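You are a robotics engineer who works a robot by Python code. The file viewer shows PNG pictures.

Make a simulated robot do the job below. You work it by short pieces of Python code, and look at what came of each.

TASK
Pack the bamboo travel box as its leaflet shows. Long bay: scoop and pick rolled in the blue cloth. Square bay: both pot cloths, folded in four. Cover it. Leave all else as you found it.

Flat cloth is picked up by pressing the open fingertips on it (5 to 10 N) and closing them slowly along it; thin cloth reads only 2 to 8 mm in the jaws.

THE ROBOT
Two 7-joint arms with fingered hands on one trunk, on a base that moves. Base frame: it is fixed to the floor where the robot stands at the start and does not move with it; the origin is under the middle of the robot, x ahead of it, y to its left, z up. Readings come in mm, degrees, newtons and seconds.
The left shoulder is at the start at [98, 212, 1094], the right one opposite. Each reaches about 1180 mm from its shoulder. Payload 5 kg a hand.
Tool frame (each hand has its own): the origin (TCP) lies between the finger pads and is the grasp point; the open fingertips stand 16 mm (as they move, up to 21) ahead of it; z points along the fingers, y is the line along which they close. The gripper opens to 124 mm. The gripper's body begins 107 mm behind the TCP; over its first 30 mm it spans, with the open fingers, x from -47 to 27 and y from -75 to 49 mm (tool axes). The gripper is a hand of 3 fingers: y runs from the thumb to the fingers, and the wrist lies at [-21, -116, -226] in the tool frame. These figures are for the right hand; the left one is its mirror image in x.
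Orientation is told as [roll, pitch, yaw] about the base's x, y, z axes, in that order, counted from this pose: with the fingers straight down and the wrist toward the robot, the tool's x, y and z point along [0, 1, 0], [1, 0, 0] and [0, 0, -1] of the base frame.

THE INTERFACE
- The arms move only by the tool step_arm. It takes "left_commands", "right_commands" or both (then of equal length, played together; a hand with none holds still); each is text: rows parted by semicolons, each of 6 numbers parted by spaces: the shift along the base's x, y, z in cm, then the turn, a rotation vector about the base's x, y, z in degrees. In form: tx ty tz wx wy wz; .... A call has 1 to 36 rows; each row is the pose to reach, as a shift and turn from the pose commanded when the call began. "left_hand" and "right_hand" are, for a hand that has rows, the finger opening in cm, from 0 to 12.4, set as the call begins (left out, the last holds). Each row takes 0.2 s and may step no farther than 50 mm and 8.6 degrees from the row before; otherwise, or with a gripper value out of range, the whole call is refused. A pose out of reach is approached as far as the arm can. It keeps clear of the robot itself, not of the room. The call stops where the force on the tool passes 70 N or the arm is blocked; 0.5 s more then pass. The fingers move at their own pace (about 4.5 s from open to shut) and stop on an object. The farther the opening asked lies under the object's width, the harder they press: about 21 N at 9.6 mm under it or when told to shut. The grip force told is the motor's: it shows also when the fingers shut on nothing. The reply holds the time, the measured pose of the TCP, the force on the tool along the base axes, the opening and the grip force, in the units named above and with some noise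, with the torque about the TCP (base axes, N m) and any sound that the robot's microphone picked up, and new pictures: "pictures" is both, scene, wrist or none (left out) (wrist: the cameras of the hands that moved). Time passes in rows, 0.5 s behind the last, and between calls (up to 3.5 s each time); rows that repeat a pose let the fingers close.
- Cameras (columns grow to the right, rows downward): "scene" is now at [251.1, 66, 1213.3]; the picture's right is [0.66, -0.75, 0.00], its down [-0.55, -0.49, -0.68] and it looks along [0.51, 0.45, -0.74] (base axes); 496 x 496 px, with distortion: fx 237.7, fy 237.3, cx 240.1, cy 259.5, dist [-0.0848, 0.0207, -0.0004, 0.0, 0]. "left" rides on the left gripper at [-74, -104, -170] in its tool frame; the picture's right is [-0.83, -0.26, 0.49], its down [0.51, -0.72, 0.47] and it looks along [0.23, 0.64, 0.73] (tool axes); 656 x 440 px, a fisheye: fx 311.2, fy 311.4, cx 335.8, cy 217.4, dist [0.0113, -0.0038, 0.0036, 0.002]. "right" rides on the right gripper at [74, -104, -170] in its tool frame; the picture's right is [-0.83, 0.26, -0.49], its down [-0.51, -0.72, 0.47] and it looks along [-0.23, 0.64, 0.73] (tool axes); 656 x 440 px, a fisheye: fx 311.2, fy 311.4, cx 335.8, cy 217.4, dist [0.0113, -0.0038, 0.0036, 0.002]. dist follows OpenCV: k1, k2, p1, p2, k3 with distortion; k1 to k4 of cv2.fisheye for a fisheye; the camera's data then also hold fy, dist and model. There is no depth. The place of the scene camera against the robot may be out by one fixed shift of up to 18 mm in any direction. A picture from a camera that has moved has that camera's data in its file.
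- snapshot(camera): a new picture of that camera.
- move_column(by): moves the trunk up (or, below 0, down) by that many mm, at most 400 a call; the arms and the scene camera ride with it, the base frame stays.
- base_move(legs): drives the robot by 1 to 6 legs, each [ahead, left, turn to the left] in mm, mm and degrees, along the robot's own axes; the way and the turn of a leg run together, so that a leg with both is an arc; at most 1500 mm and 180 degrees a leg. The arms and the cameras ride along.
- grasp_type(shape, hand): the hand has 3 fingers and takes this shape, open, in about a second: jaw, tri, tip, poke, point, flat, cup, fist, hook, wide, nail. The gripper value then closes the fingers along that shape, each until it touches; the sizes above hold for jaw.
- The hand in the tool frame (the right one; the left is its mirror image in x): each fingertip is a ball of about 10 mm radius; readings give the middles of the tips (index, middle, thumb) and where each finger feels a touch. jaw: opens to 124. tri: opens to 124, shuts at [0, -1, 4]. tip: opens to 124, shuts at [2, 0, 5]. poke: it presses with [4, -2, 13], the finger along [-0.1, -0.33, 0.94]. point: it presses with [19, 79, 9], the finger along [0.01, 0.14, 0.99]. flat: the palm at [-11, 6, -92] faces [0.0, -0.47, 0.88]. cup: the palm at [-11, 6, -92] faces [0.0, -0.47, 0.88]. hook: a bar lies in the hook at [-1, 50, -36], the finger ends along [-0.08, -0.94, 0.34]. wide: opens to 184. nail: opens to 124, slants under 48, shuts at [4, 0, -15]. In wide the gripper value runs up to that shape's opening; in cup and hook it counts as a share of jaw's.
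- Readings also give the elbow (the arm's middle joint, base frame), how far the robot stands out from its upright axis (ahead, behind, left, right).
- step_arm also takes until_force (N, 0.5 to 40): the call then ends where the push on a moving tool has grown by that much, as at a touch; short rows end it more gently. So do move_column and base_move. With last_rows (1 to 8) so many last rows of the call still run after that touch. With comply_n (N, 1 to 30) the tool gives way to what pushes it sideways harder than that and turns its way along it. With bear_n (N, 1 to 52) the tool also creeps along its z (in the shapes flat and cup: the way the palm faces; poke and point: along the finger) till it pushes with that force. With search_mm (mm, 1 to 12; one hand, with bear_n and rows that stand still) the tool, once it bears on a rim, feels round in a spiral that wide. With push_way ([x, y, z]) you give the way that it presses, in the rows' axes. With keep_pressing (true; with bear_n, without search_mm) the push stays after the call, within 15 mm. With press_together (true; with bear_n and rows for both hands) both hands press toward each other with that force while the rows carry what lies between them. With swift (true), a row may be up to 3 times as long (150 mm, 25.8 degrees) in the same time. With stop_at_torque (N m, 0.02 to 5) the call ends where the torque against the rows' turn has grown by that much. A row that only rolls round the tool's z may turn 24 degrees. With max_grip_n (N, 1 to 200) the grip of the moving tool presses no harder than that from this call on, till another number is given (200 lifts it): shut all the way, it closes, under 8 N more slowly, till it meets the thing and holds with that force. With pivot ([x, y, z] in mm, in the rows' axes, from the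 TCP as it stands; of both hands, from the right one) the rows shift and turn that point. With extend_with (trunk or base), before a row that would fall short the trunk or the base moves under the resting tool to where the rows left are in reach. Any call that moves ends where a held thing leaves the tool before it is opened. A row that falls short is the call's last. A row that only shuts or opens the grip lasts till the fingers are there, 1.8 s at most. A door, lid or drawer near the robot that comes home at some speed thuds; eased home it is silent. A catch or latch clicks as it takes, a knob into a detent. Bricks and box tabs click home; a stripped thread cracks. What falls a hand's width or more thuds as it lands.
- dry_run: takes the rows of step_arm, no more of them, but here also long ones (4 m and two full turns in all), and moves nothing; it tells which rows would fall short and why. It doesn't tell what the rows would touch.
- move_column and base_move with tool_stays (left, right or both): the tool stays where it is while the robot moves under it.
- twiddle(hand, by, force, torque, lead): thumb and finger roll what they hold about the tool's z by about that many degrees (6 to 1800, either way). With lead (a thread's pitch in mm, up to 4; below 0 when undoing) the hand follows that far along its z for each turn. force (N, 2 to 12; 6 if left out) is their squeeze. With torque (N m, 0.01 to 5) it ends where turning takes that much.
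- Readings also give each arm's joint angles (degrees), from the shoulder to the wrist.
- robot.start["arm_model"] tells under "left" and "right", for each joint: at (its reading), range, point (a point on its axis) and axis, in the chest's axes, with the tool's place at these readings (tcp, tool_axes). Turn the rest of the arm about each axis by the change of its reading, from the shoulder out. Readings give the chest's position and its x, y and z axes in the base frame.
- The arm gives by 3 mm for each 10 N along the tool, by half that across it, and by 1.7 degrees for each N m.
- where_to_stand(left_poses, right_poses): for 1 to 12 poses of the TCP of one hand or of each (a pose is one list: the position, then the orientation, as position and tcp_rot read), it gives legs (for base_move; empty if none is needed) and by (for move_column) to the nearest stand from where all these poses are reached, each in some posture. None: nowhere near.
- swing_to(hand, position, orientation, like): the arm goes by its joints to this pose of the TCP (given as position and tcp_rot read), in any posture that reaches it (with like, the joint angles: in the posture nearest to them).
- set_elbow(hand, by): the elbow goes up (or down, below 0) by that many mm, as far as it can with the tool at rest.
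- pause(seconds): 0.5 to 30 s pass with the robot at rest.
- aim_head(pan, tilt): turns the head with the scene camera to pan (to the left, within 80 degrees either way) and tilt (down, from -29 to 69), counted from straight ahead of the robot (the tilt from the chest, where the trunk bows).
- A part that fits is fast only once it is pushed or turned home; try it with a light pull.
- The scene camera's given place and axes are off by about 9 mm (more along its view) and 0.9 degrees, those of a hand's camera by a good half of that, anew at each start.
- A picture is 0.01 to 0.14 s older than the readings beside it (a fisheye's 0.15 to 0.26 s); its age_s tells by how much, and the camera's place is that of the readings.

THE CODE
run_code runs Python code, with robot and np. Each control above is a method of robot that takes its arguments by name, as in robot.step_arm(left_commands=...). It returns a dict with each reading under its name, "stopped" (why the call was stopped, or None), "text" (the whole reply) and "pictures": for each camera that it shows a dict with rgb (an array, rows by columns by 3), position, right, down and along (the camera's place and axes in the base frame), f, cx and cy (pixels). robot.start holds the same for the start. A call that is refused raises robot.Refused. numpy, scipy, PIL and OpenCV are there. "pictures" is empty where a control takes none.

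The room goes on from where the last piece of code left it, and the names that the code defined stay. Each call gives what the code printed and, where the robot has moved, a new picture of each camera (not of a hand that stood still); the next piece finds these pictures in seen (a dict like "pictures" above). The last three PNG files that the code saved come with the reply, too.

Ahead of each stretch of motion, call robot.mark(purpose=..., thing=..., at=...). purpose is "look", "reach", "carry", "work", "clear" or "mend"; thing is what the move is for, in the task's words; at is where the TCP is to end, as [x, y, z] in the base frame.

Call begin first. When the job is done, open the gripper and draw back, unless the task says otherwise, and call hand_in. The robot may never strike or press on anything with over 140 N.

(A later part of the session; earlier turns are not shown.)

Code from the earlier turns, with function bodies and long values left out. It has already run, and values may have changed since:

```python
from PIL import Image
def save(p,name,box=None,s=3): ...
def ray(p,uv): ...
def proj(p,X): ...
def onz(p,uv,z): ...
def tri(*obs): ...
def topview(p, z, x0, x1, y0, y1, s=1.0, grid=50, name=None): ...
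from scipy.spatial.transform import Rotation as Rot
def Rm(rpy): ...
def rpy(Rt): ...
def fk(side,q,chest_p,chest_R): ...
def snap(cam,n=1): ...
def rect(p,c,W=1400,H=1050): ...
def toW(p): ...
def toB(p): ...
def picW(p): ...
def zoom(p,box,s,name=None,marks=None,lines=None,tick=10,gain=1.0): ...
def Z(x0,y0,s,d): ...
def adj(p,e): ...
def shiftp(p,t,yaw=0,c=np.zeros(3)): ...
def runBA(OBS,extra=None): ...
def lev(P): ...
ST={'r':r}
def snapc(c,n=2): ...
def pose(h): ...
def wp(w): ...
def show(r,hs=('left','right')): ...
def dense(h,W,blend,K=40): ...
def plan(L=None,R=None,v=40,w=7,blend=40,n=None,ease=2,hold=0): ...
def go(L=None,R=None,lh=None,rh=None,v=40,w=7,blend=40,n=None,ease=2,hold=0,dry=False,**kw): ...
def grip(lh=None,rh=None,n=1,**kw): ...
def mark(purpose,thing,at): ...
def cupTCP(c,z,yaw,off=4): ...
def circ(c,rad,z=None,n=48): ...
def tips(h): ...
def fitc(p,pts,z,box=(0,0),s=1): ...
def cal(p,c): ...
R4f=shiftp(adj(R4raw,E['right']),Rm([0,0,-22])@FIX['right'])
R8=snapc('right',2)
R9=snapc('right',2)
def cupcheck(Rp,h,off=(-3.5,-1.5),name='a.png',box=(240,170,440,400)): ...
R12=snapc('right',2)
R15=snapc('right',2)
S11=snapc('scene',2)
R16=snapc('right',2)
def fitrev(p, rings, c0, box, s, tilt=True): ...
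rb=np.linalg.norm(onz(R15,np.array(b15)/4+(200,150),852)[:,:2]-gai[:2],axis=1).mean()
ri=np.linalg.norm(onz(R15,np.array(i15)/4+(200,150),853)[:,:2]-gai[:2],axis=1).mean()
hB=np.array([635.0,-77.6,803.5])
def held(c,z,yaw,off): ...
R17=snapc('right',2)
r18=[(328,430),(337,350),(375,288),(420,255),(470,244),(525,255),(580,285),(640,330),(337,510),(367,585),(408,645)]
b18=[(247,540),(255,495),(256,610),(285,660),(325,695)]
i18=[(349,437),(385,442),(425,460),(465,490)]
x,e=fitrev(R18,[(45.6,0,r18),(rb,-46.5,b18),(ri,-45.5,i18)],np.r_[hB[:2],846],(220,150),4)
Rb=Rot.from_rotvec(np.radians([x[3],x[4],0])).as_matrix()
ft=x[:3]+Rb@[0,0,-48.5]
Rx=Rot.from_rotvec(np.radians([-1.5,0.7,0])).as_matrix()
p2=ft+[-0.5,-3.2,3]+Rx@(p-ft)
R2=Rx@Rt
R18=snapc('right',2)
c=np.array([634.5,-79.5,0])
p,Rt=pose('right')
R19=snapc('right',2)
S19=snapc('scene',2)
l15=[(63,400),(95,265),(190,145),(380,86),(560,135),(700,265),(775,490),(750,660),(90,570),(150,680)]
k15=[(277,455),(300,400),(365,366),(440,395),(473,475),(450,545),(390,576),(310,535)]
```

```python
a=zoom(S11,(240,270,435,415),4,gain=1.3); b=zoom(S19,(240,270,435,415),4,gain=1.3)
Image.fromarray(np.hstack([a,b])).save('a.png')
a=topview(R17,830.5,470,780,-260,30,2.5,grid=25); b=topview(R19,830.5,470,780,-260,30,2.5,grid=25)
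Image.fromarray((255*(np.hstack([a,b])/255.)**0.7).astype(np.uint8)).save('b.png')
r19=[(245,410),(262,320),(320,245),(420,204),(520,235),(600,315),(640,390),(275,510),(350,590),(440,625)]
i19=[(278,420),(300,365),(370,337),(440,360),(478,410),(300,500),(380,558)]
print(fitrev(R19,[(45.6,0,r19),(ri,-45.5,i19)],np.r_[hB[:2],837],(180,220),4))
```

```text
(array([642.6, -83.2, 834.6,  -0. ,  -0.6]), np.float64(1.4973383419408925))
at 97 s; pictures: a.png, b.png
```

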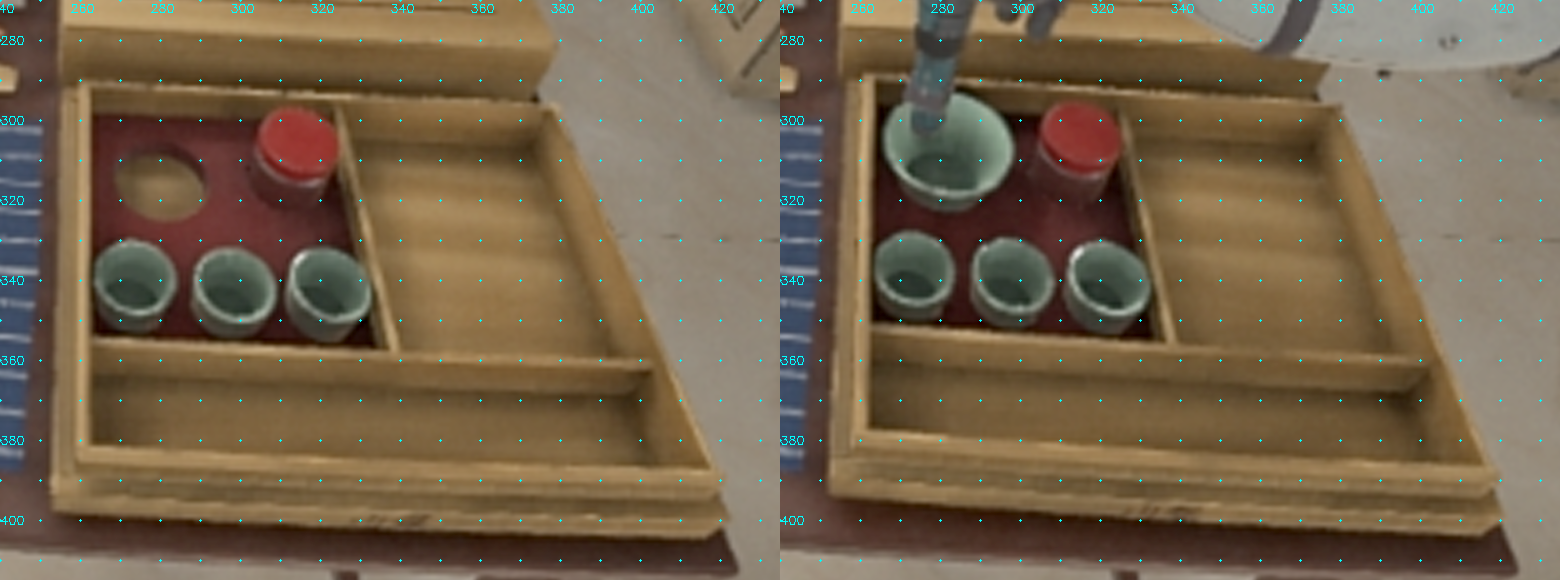

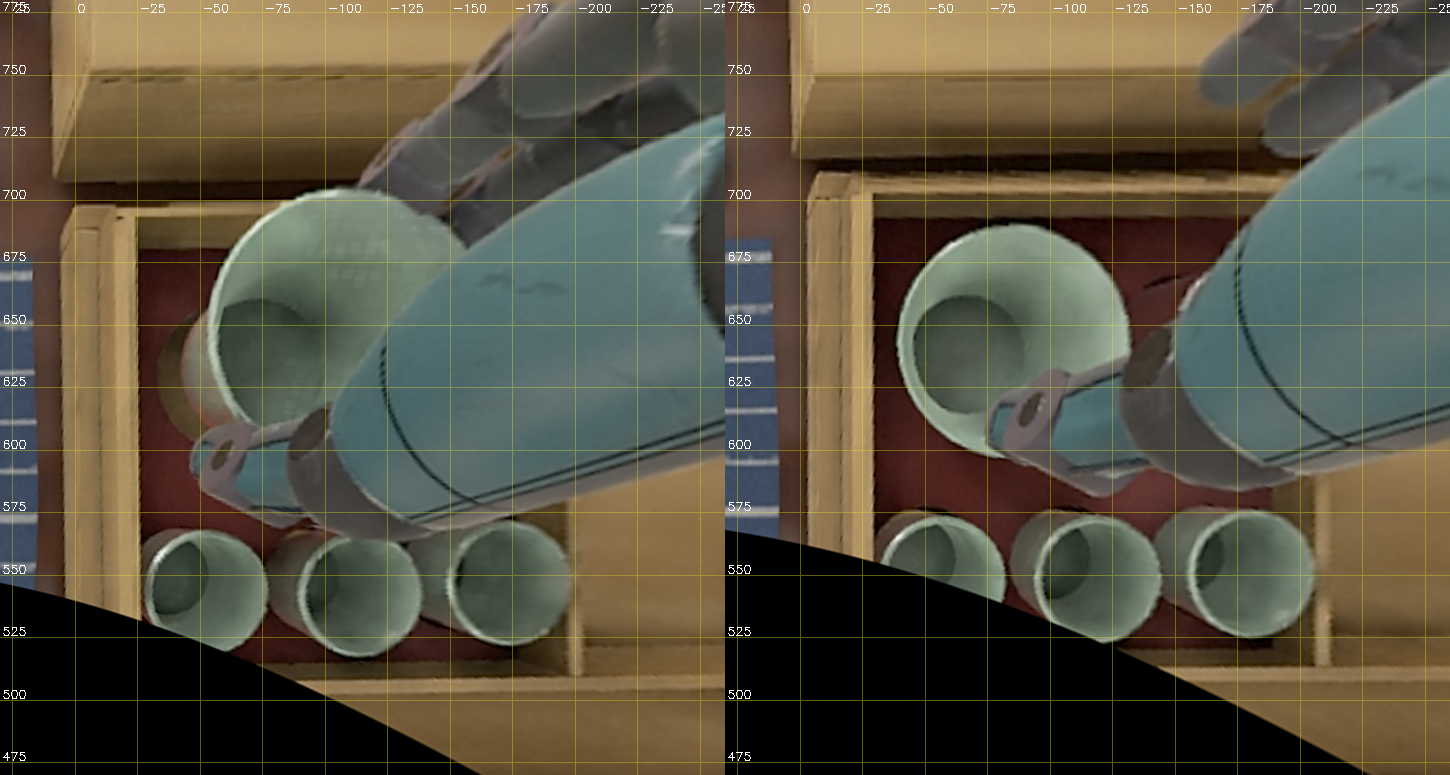

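```python
k=tri((R19,(325,106.9)),(R15,(91.0,398.6)),(R9,(449,344.3)),(R8,(351,84.7))); print(k)
for z in (864,867,870): print(z,onz(R19,(322,117.2),z))
l19=[(193,290),(215,225),(290,200),(560,340),(598,420),(580,490),(500,532),(350,500),(240,395)]
for z in (854,857): print(fitc(R19,l19,z,(250,60),6))
kn=np.array([856.5,-150.2,k[0][2]]); yaw=-25
mark('reach','gaiwan lid',cupTCP(kn,879,yaw,3))
go(R=[cupTCP(kn-[25,0,0],925,yaw,3),cupTCP(kn,905,yaw,3)],v=[22,12],blend=20,rh=44)
R20=snapc('right',2)
zoom(R20,(240,190,420,380),5,'a.png',gain=1.3,lines=[circ(kn,11.3),circ(kn,45.2,856)],marks=tips('right'));
```

```text
(array([ 857.1, -150.1,  882.8]), array([2.7, 0.8, 3.5, 3. ]))
864 [ 864.  -157.8  864. ]
867 [ 860.4 -155.2  867. ]
870 [ 856.9 -152.5  870. ]
(array([ 870.2, -158.1,  854. ]), np.float64(47.1), np.float64(2.0))
(array([ 866.7, -155.6,  857. ]), np.float64(46.4), np.float64(2.0))
R p [ 858.7 -146.8  903.9] rpy [ -0.1  -0.2 -25.4] F [0.1 0.1 0.4] T [-1.  3.  2.] w 43.4 g 0.0 elb [ 479. -462. 1207.]
t 100.2 stopped: None ["right joints allow a turn about the tool's z of: [110.0, -220.0]"]
at 100 s; pictures: scene, right, a.png
```

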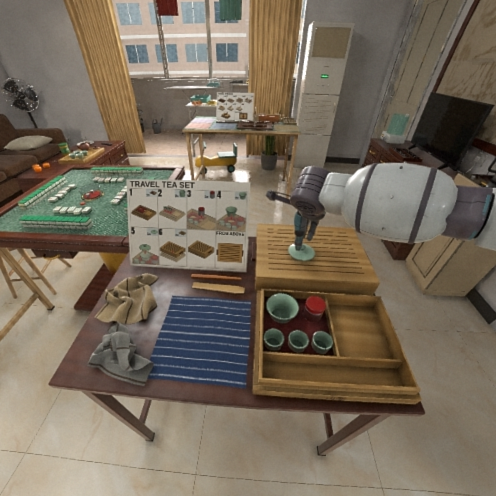

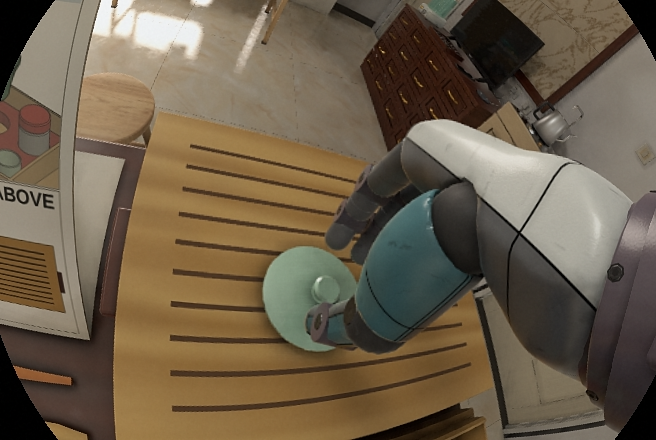

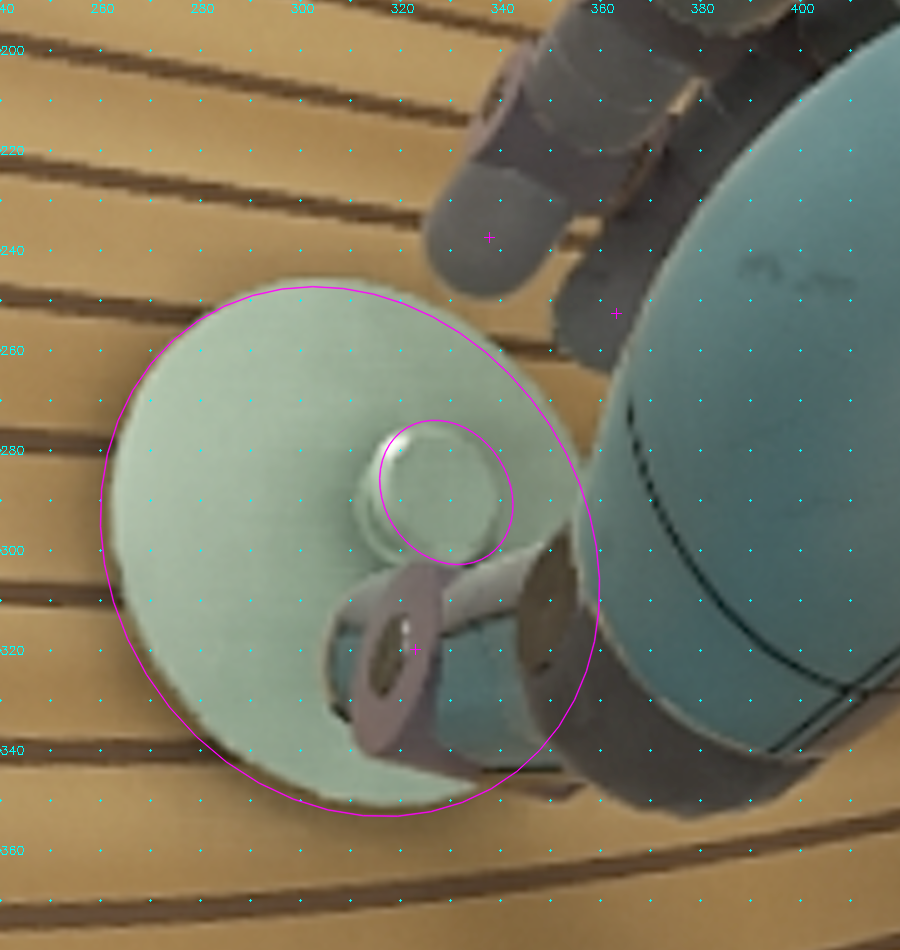

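```python
kn=np.array([857.2,-150.5,880])
go(R=[cupTCP(kn,879.5,yaw,3.3)],v=6,until_force=2.5,ease=1,rh=34)
r=grip(rh=5,max_grip_n=8)
print(r['right_fingertips'])
R21=snapc('right',2)
zoom(R21,(240,190,420,380),5,'a.png',gain=1.3,lines=[circ(kn,11.3),circ(kn,45,858)],marks=tips('right'));
```

```text
R p [ 858.7 -147.8  880.9] rpy [ -0.1  -0.3 -24.8] F [ 0.4 -0.2  1.7] T [ 1. -1.  4.] w 35.2 g 0.0 elb [ 479. -461. 1198.]
t 101.7 stopped: None ['right_touch: [-, [-9.9, 23.3, 14.8], -]', "right joints allow a turn about the tool's z of: [110.0, -220.0]"]
R p [ 857.9 -147.4  881.5] rpy [ -0.1  -0.2 -24.8] F [-1.   0.8  2.5] T [-2. -1.  1.] w 18.8 g 7.9 elb [ 479. -461. 1198.]
t 102.8 stopped: None ['right_touch: [[3.7, 9.8, 6.6], [-10.1, 13.1, 9.5], [0.8, -13.8, 7.9]]', "right joints allow a turn about the tool's z of: [110.0, -220.0]"]
[[8.0, 14.5, 3.7], [-15.1, 17.4, 4.5], [1.2, -18.1, 2.3]]
at 103 s; pictures: scene, right, a.png
```

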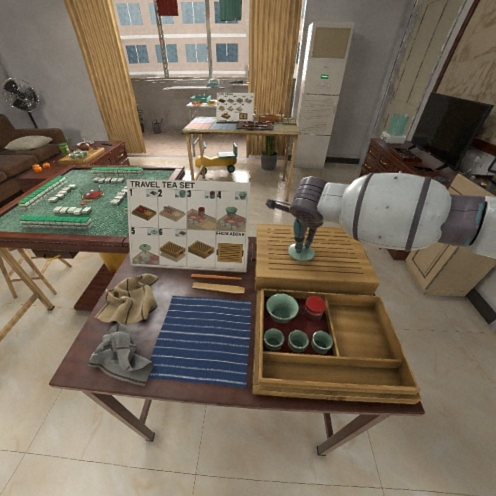

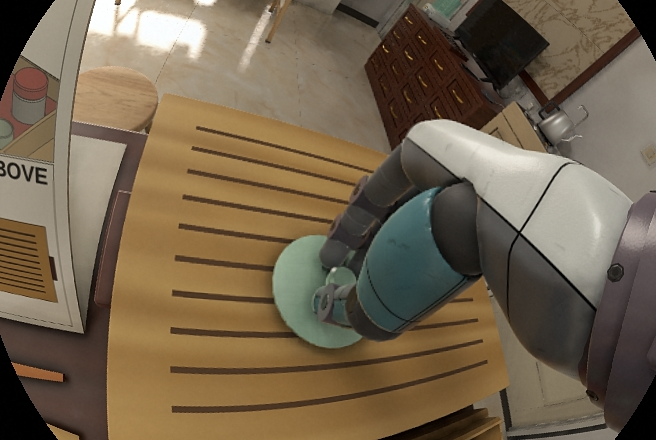

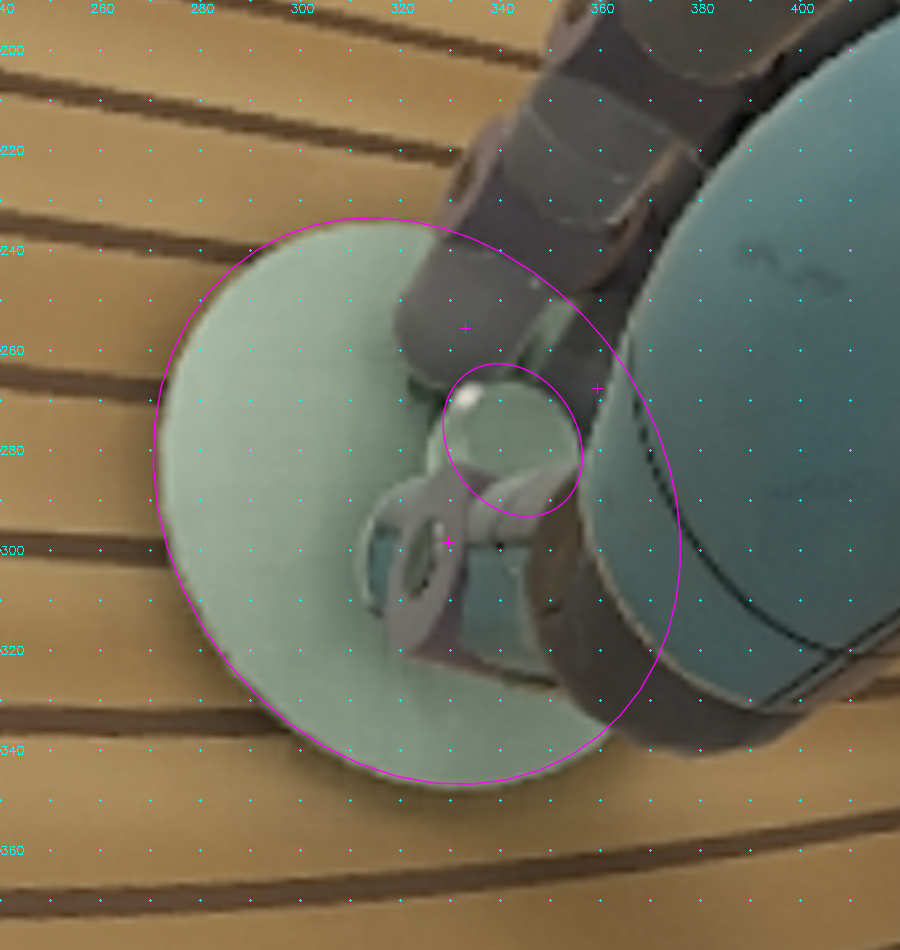

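```python
p,Rt=pose('right'); gB=np.array([642.6,-83.0,835])
mark('carry','gaiwan lid',np.r_[gB[:2],860])
go(R=[(p+[-2,0,16],Rt)],v=5,ease=1)
print(ST['r']['right_fingertips'])
R22=snapc('right',2)
zoom(R22,(240,190,420,380),4,'a.png',gain=1.3,lines=[circ(kn+[-2,0,16],11.3),circ(kn+[-2,0,0],45,874)],marks=tips('right'));
```

```text
R p [ 856.5 -147.7  895.6] rpy [ -0.1  -0.2 -24.8] F [-0.  -0.2 -0.8] T [ 2. -2.  2.] w 19.1 g 5.6 elb [ 478. -464. 1203.]
t 104.1 stopped: None ['right_touch: [[3.3, 9.1, 3.6], [-11.0, 12.1, 7.3], [-0.9, -11.8, 5.6]]', "right joints allow a turn about the tool's z of: [110.0, -220.0]"]
[[9.3, 15.1, 4.5], [-15.1, 17.4, 4.5], [1.2, -18.1, 2.3]]
at 104 s; pictures: scene, right, a.png
```

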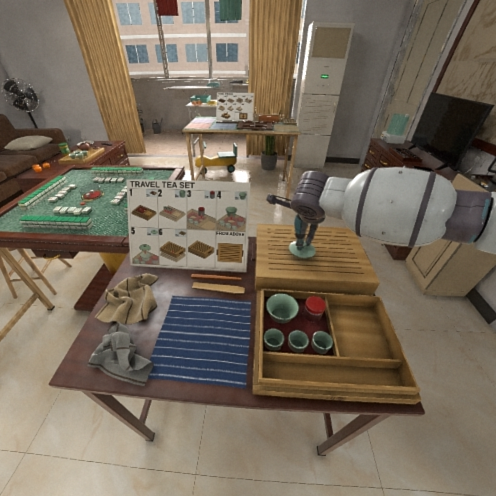

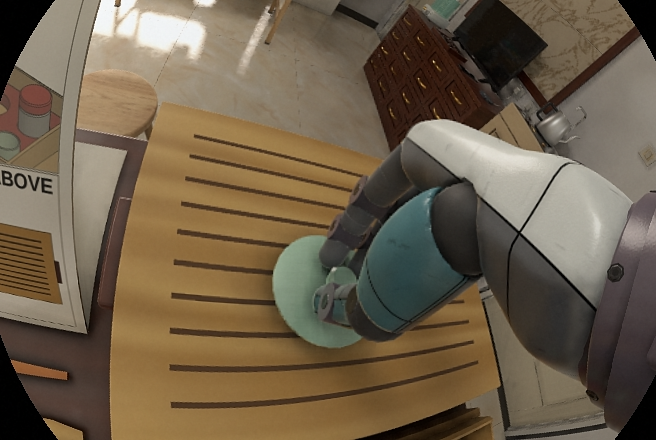

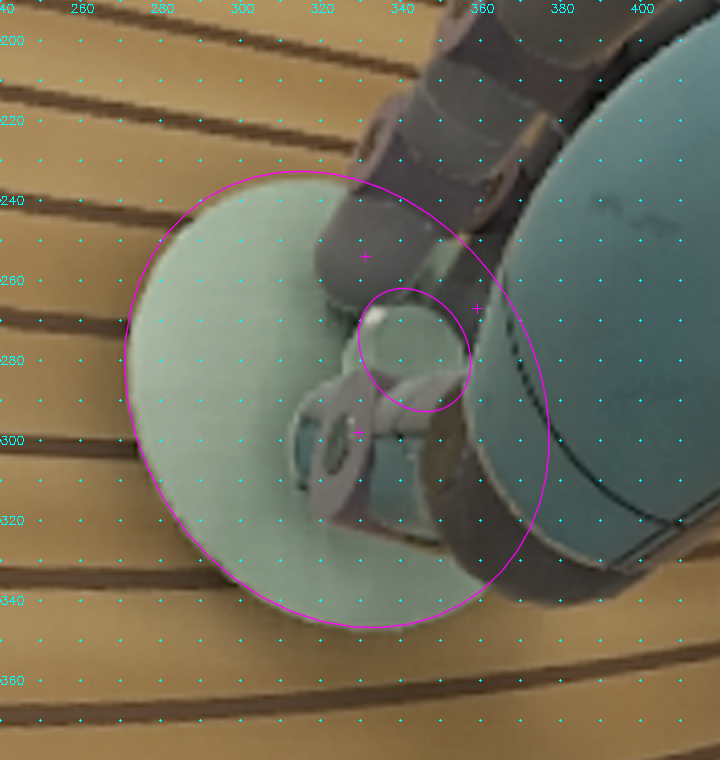

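```python
off=(-3.6,0)
go(R=[held(gB+[8,-3,0],896,yaw,off),held(gB,874,yaw,off)],v=[26,12],blend=14,ease=2.5)
R23=snapc('right',2)
p,Rt=pose('right')
zoom(R23,(240,190,420,380),5,'a.png',gain=1.5,lines=[circ(gB,45.6),circ(p+Rt@[*off,23],45)]);
```

```text
R p [644.4 -79.4 874.6] rpy [  0.1   0.  -24.9] F [ 0.1  0.3 -0.6] T [-2.  0. -2.] w 13.9 g 6.2 elb [ 465. -480. 1185.]
t 107.0 stopped: None ['right_touch: [[2.4, 8.4, 3.7], [-11.3, 10.9, 5.2], [-2.8, -8.6, 4.0]]', "right joints allow a turn about the tool's z of: [60.0, -270.0]"]
at 107 s; pictures: scene, right, a.png
```

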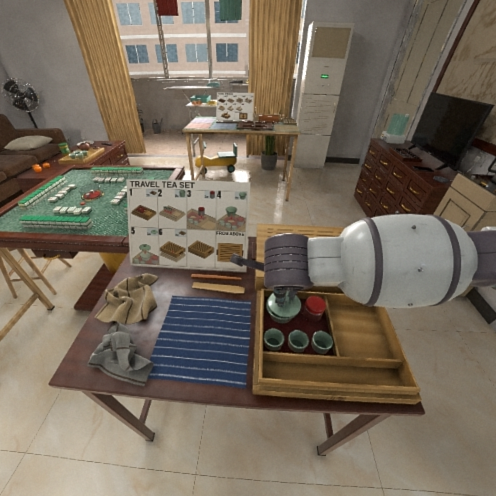

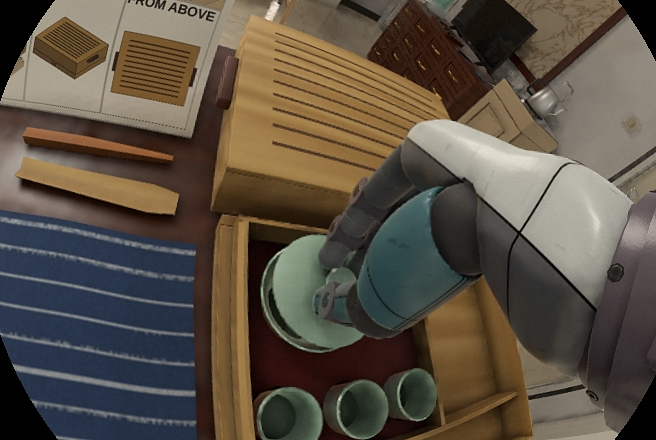

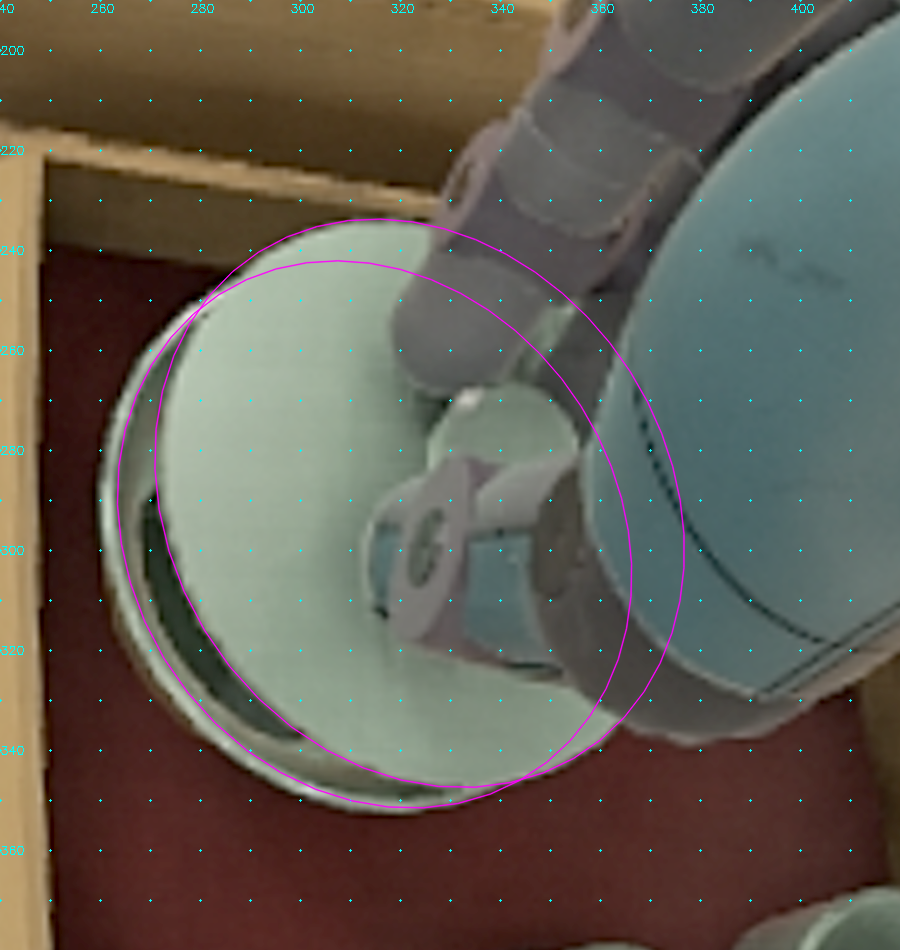

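```python
f=fitc(R23,[(99,490),(112,410),(150,340),(195,298),(120,600),(175,700),(260,770),(340,803),(410,812)],835,(240,190),5); print(f)
g=np.array([642.3,-80.6,0])
go(R=[held(g,868,yaw,off),held(g,850,yaw,off)],v=4,blend=2,ease=1,until_force=2.5)
R24=snapc('right',2)
zoom(R24,(240,190,420,380),4,'a.png',gain=1.5);
```

```text
(array([642.6, -80.8, 835. ]), np.float64(46.0), np.float64(0.2))
R p [643.6 -77.7 865.6] rpy [  0.1   0.  -24.9] F [0.2 0.2 1. ] T [-3.  4. -1.] w 14.2 g 6.8 elb [ 466. -478. 1178.]
t 108.5 stopped: stopped in row 5 (right hand): the force on the tool changed by as much as was asked; the commanded pose now lies on the row's line, as far along as the tool got ['right_touch: [[2.7, 9.3, 3.8], [-9.7, 11.1, 6.7], [-1.8, -8.8, 4.2]]', "right joints allow a turn about the tool's z of: [60.0, -90.0]", "stopped in row 5 (right hand): the force on the tool changed by as much as was asked; the commanded pose now lies on the row's line, as far along as the tool got"]
at 109 s; pictures: scene, right, a.png
```

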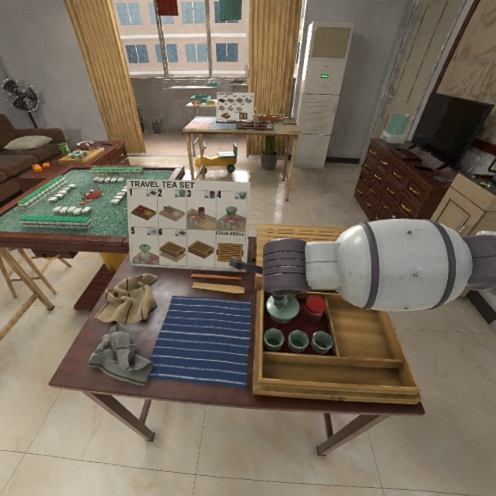

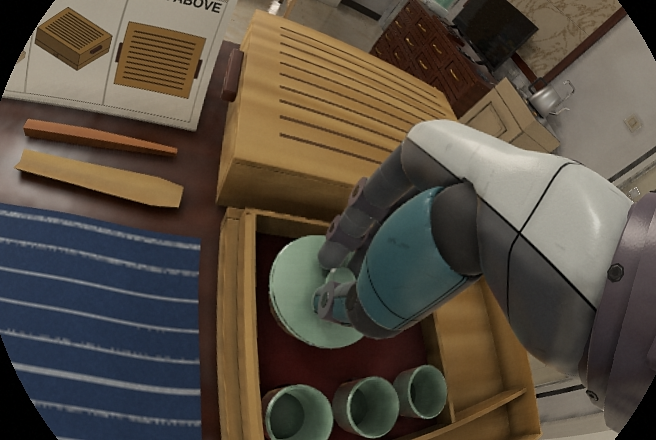

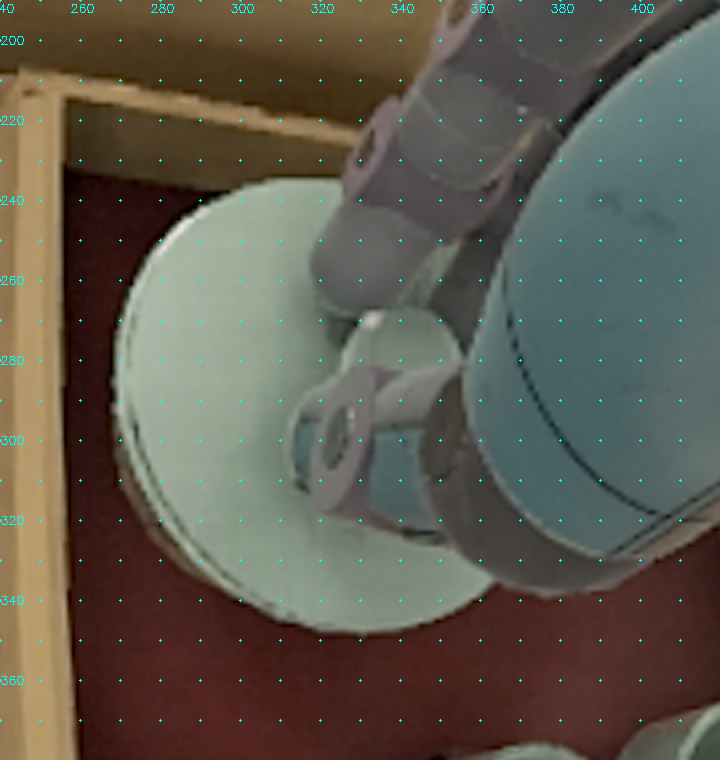

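```python
p,Rt=pose('right')
mark('clear','gaiwan lid',p+[0,0,30])
go(R=[(p+[0,0,1],Rt),(p+[0,0,6],Rt),(p+[0,3,25],Rt)],v=[0.5,4,12],blend=0,ease=0.5,rh=46)
R25=snapc('right',2)
mark('reach','scoop',[738,125,795])
go(R=[[690,40,905,0,0,-10],[735,120,860,0,0,0]],v=28,blend=40)
R26=snapc('right',3); S26=snapc('scene',3)
zoom(R26,(100,170,560,440),3,'a.png',gain=1.4)
zoom(R25,(240,200,400,380),4,'b.png',gain=1.4)
zoom(S26,(255,280,335,365),8,'c.png',gain=1.2);
```

```text
R p [643.7 -75.  890.1] rpy [  0.1   0.  -24.9] F [-0.2 -0.2 -0.3] T [ 3. -8.  2.] w 45.1 g 0.1 elb [ 467. -478. 1188.]
t 111.5 stopped: None ["right joints allow a turn about the tool's z of: [60.0, -270.0]"]
R p [734.9 119.8 860. ] rpy [-0.1  0.2 -0.3] F [-0.3  0.2  0.1] T [-2. -5. -2.] w 45.1 g 0.1 elb [ 532. -325. 1176.]
t 114.2 stopped: None ["right joints allow a turn about the tool's z of: [100.0, -230.0]"]
at 114 s; pictures: scene, right, a.png, b.png, c.png
```

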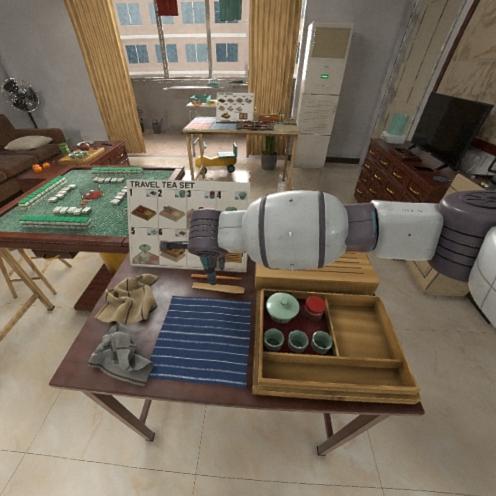

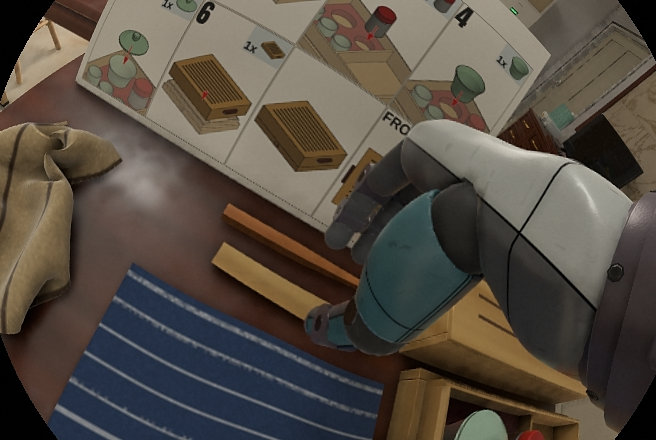

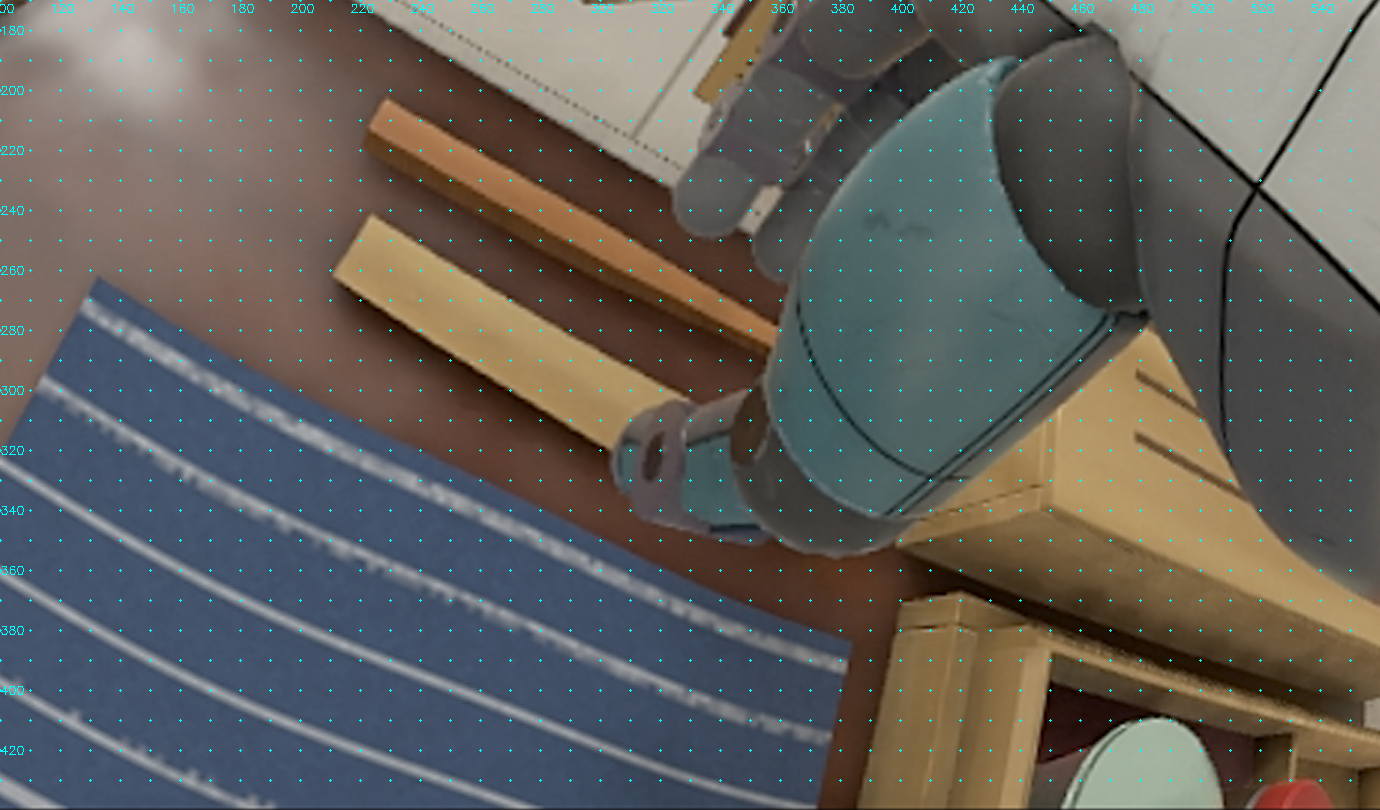

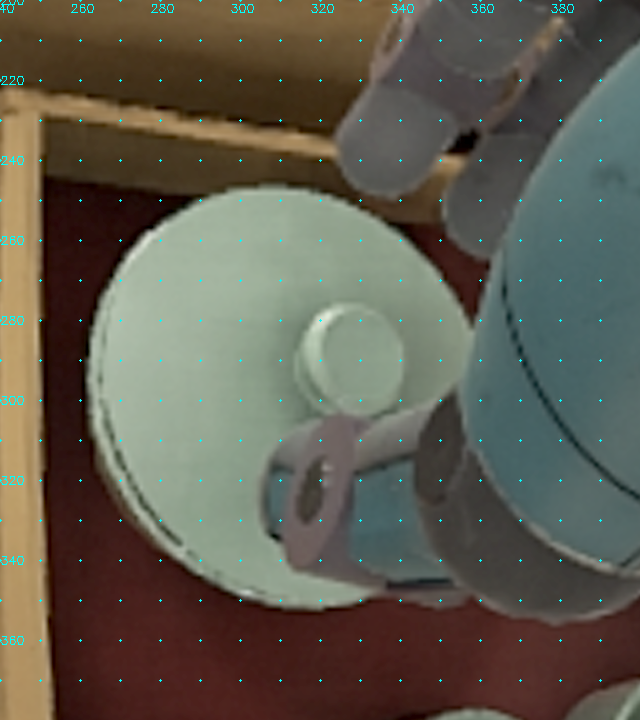

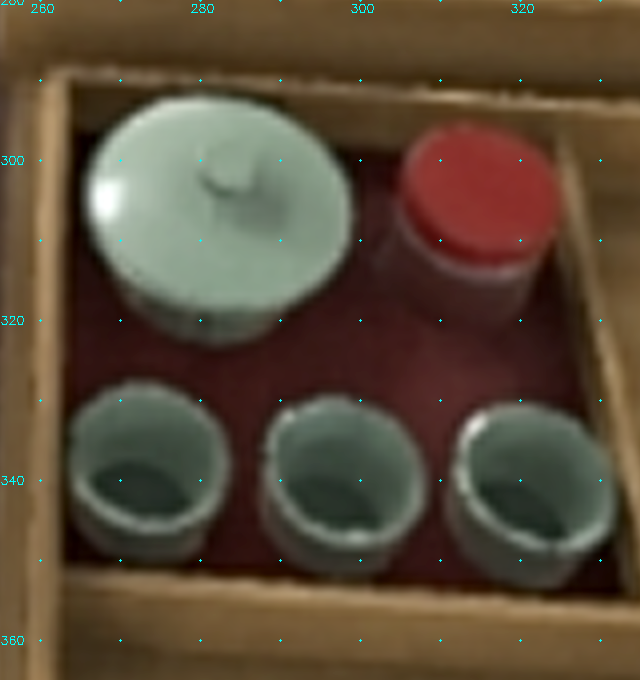

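```python
a=Z(100,170,3,dict(pf=(388,99),pn=(371,128),pb=(362,148),sf=(371,214),sn=(332,275),bl=(98,276),br=(853,644)))
b=Z(0,250,2.8,dict(pf=(92,63),pn=(85,94),sf=(104,167),sn=(89,226),br=(596,403),prf=(513,158),prn=(512,175),srf=(538,283),srn=(534,342),swf=(480,258),swn=(465,342)))
for k in ('pf','pn','sf','sn','br'): print(k,tri((R26,a[k]),(R4f,b[k])))
for k in a: print(k,[onz(R26,a[k],z) for z in (779,787)])
for k in ('prf','prn','srf','srn','swf','swn'): print(k,onz(R4f,b[k],787))
print('leaflet',onz(R26,np.array([(420,30),(660,183)])/3+(100,170),783))
zoom(R24,(0,100,220,230),6,'a.png',gain=1.4,tick=0)
topview(R26,785,640,860,-10,280,4,grid=20,name='b.png');
```

```text
pf (array([790.9, 215.7, 785.9]), array([1., 1.]))
pn (array([778.9, 215.3, 785.6]), array([1., 1.]))
sf (array([755.2, 201.8, 782.2]), array([0.7, 0.7]))
sn (array([732.6, 203. , 781.9]), array([1.2, 1.2]))
br (array([699. ,   5.6, 777.8]), array([2.2, 2.2]))
pf [array([794.7, 215.7, 779. ]), array([789.4, 215. , 787. ])]
pn [array([782.1, 215.2, 779. ]), array([777.2, 214.5, 787. ])]
pb [array([774.2, 214.2, 779. ]), array([769.6, 213.5, 787. ])]
sf [array([756.2, 201.4, 779. ]), array([752.1, 201.1, 787. ])]
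sn [array([732.8, 202.4, 779. ]), array([729.5, 202.1, 787. ])]
bl [array([696.1, 258.7, 779. ]), array([693.9, 256.6, 787. ])]
br [array([696.8,   5.3, 779. ]), array([694.5,  11.2, 787. ])]
prf [789.7  43.1 787. ]
prn [783.1  42.8 787. ]
srf [743.8  30.3 787. ]
srn [721.9  30.9 787. ]
swf [750.3  52.2 787. ]
swn [719.1  55.9 787. ]
leaflet [[822.2 219.3 783. ]
 [818.9 122.5 783. ]]
at 114 s; pictures: a.png, b.png
```

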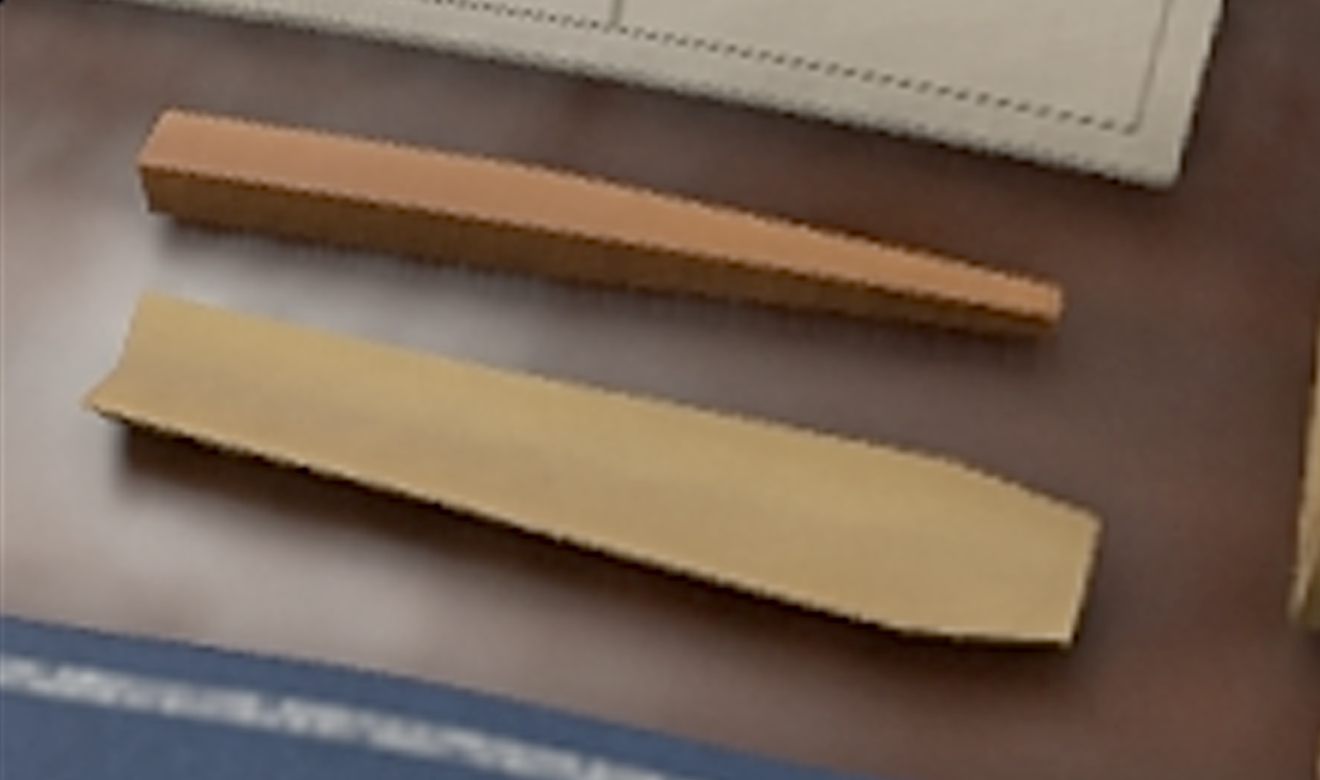

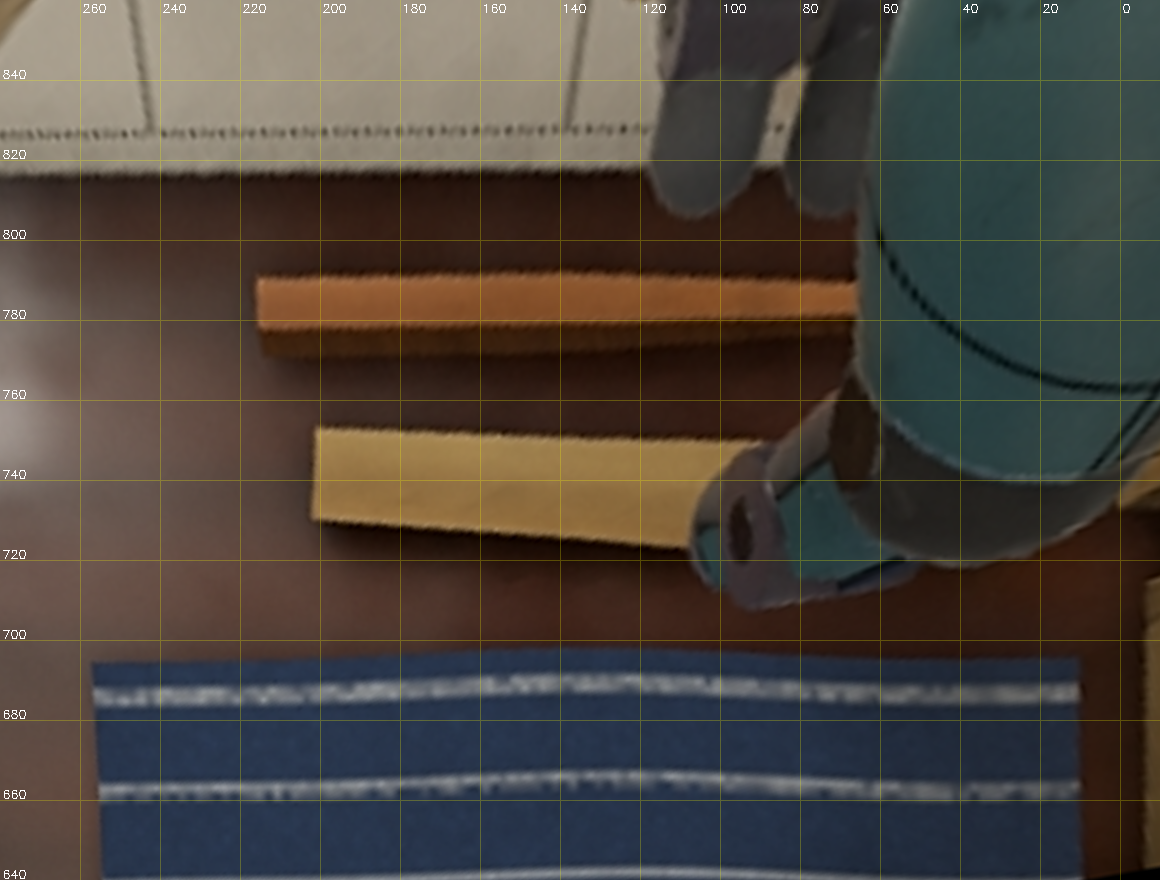

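```python
yaw=-3
go(R=[[738,118,805,0,0,yaw]],v=22,rh=38)
go(R=[[738,118,785,0,0,yaw]],v=4,ease=1,until_force=3)
print(ST['r']['right_fingertips'],tips('right'))
R27=snapc('right',2)
zoom(R27,(220,180,440,380),4,'a.png',gain=1.4);
```

```text
R p [738.2 118.7 805.2] rpy [ 0.   0.1 -2.6] F [-0.1  0.6  0.4] T [-11.   1.  -4.] w 38.9 g 0.1 elb [ 529. -315. 1145.]
t 115.6 stopped: None ["right joints allow a turn about the tool's z of: [100.0, -60.0]"]
R p [738.1 117.5 794.9] rpy [ 0.  -0.3 -3.2] F [-0.  -0.1  0.3] T [1. 1. 0.] w 39.4 g 0.0 elb [ 527. -315. 1137.]
t 117.2 stopped: stopped in row 6 (right hand): the force on the tool changed by as much as was asked; the commanded pose now lies on the row's line, as far along as the tool got ["right joints allow a turn about the tool's z of: [100.0, -60.0]", "stopped in row 6 (right hand): the force on the tool changed by as much as was asked; the commanded pose now lies on the row's line, as far along as the tool got"]
[[9.1, 27.4, 4.7], [-15.8, 29.2, 3.6], [-0.4, -30.1, 2.7]] [[766.  125.1 790.3]
 [766.4 100.1 791.5]
 [708.1 118.8 792. ]]
at 117 s; pictures: scene, right, a.png
```

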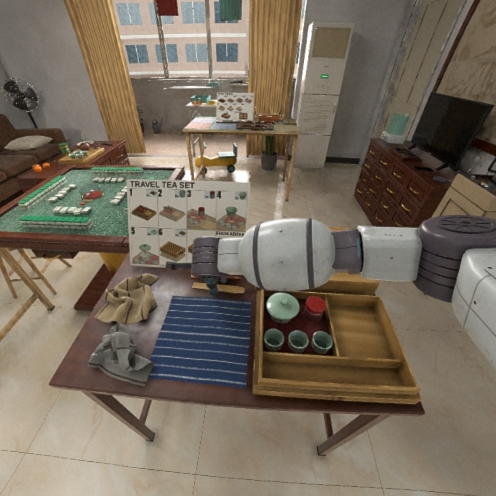

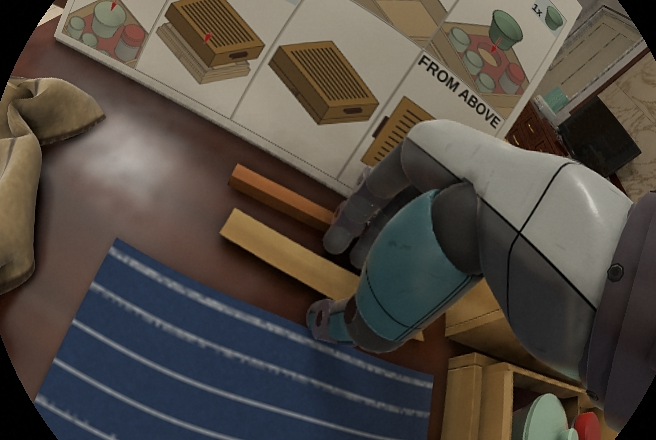

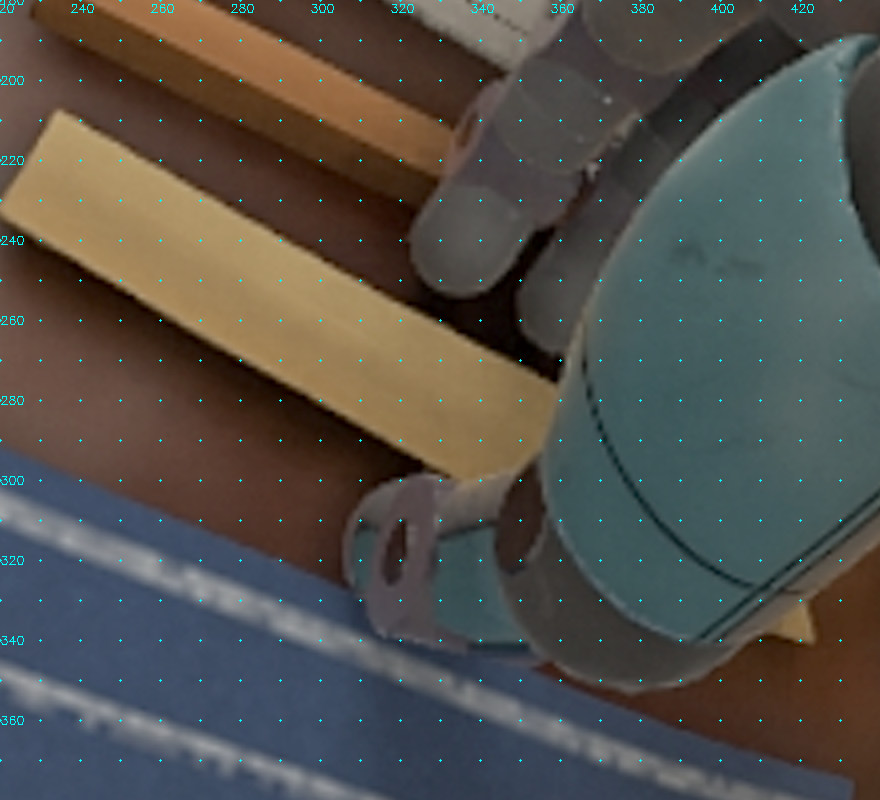

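```python
print(tri((R26,a['bl']),(R27,(114.5,237.8))),tri((R26,a['sf']),(R27,(234,207))),tri((R26,a['sn']),(R27,(219.3,233))),tri((R26,a['br']),(R27,(433.2,375))))
p,Rt=pose('right')
r=go(R=[(p+[-0.5,0,-0.8],Rt)],n=1,ease=0.5,rh=5,max_grip_n=6,hold=6)
print(r['right_fingertips'])
R28=snapc('right',2)
zoom(R28,(200,180,440,380),4,'a.png',gain=1.4);
```

```text
(array([693.8, 257.7, 784.7]), array([1., 1.])) (array([750.2, 201.3, 790.9]), array([0.3, 0.3])) (array([728.7, 202. , 788.8]), array([0., 0.])) (array([697.1,   5. , 778.5]), array([0.3, 0.3]))
R p [737.3 117.6 794.7] rpy [-0.  -0.4 -3.2] F [0.2 0.6 2.2] T [-1. -5. -1.] w 23.6 g 6.1 elb [ 527. -314. 1136.]
t 119.5 stopped: None ['right_touch: [[8.8, 11.8, 4.8], [-15.6, 11.9, 4.4], [0.4, -16.0, 6.2]]', "right joints allow a turn about the tool's z of: [100.0, -60.0]"]
[[9.1, 18.0, 4.6], [-14.9, 20.1, 4.9], [0.2, -23.6, 3.6]]
at 119 s; pictures: scene, right, a.png
```

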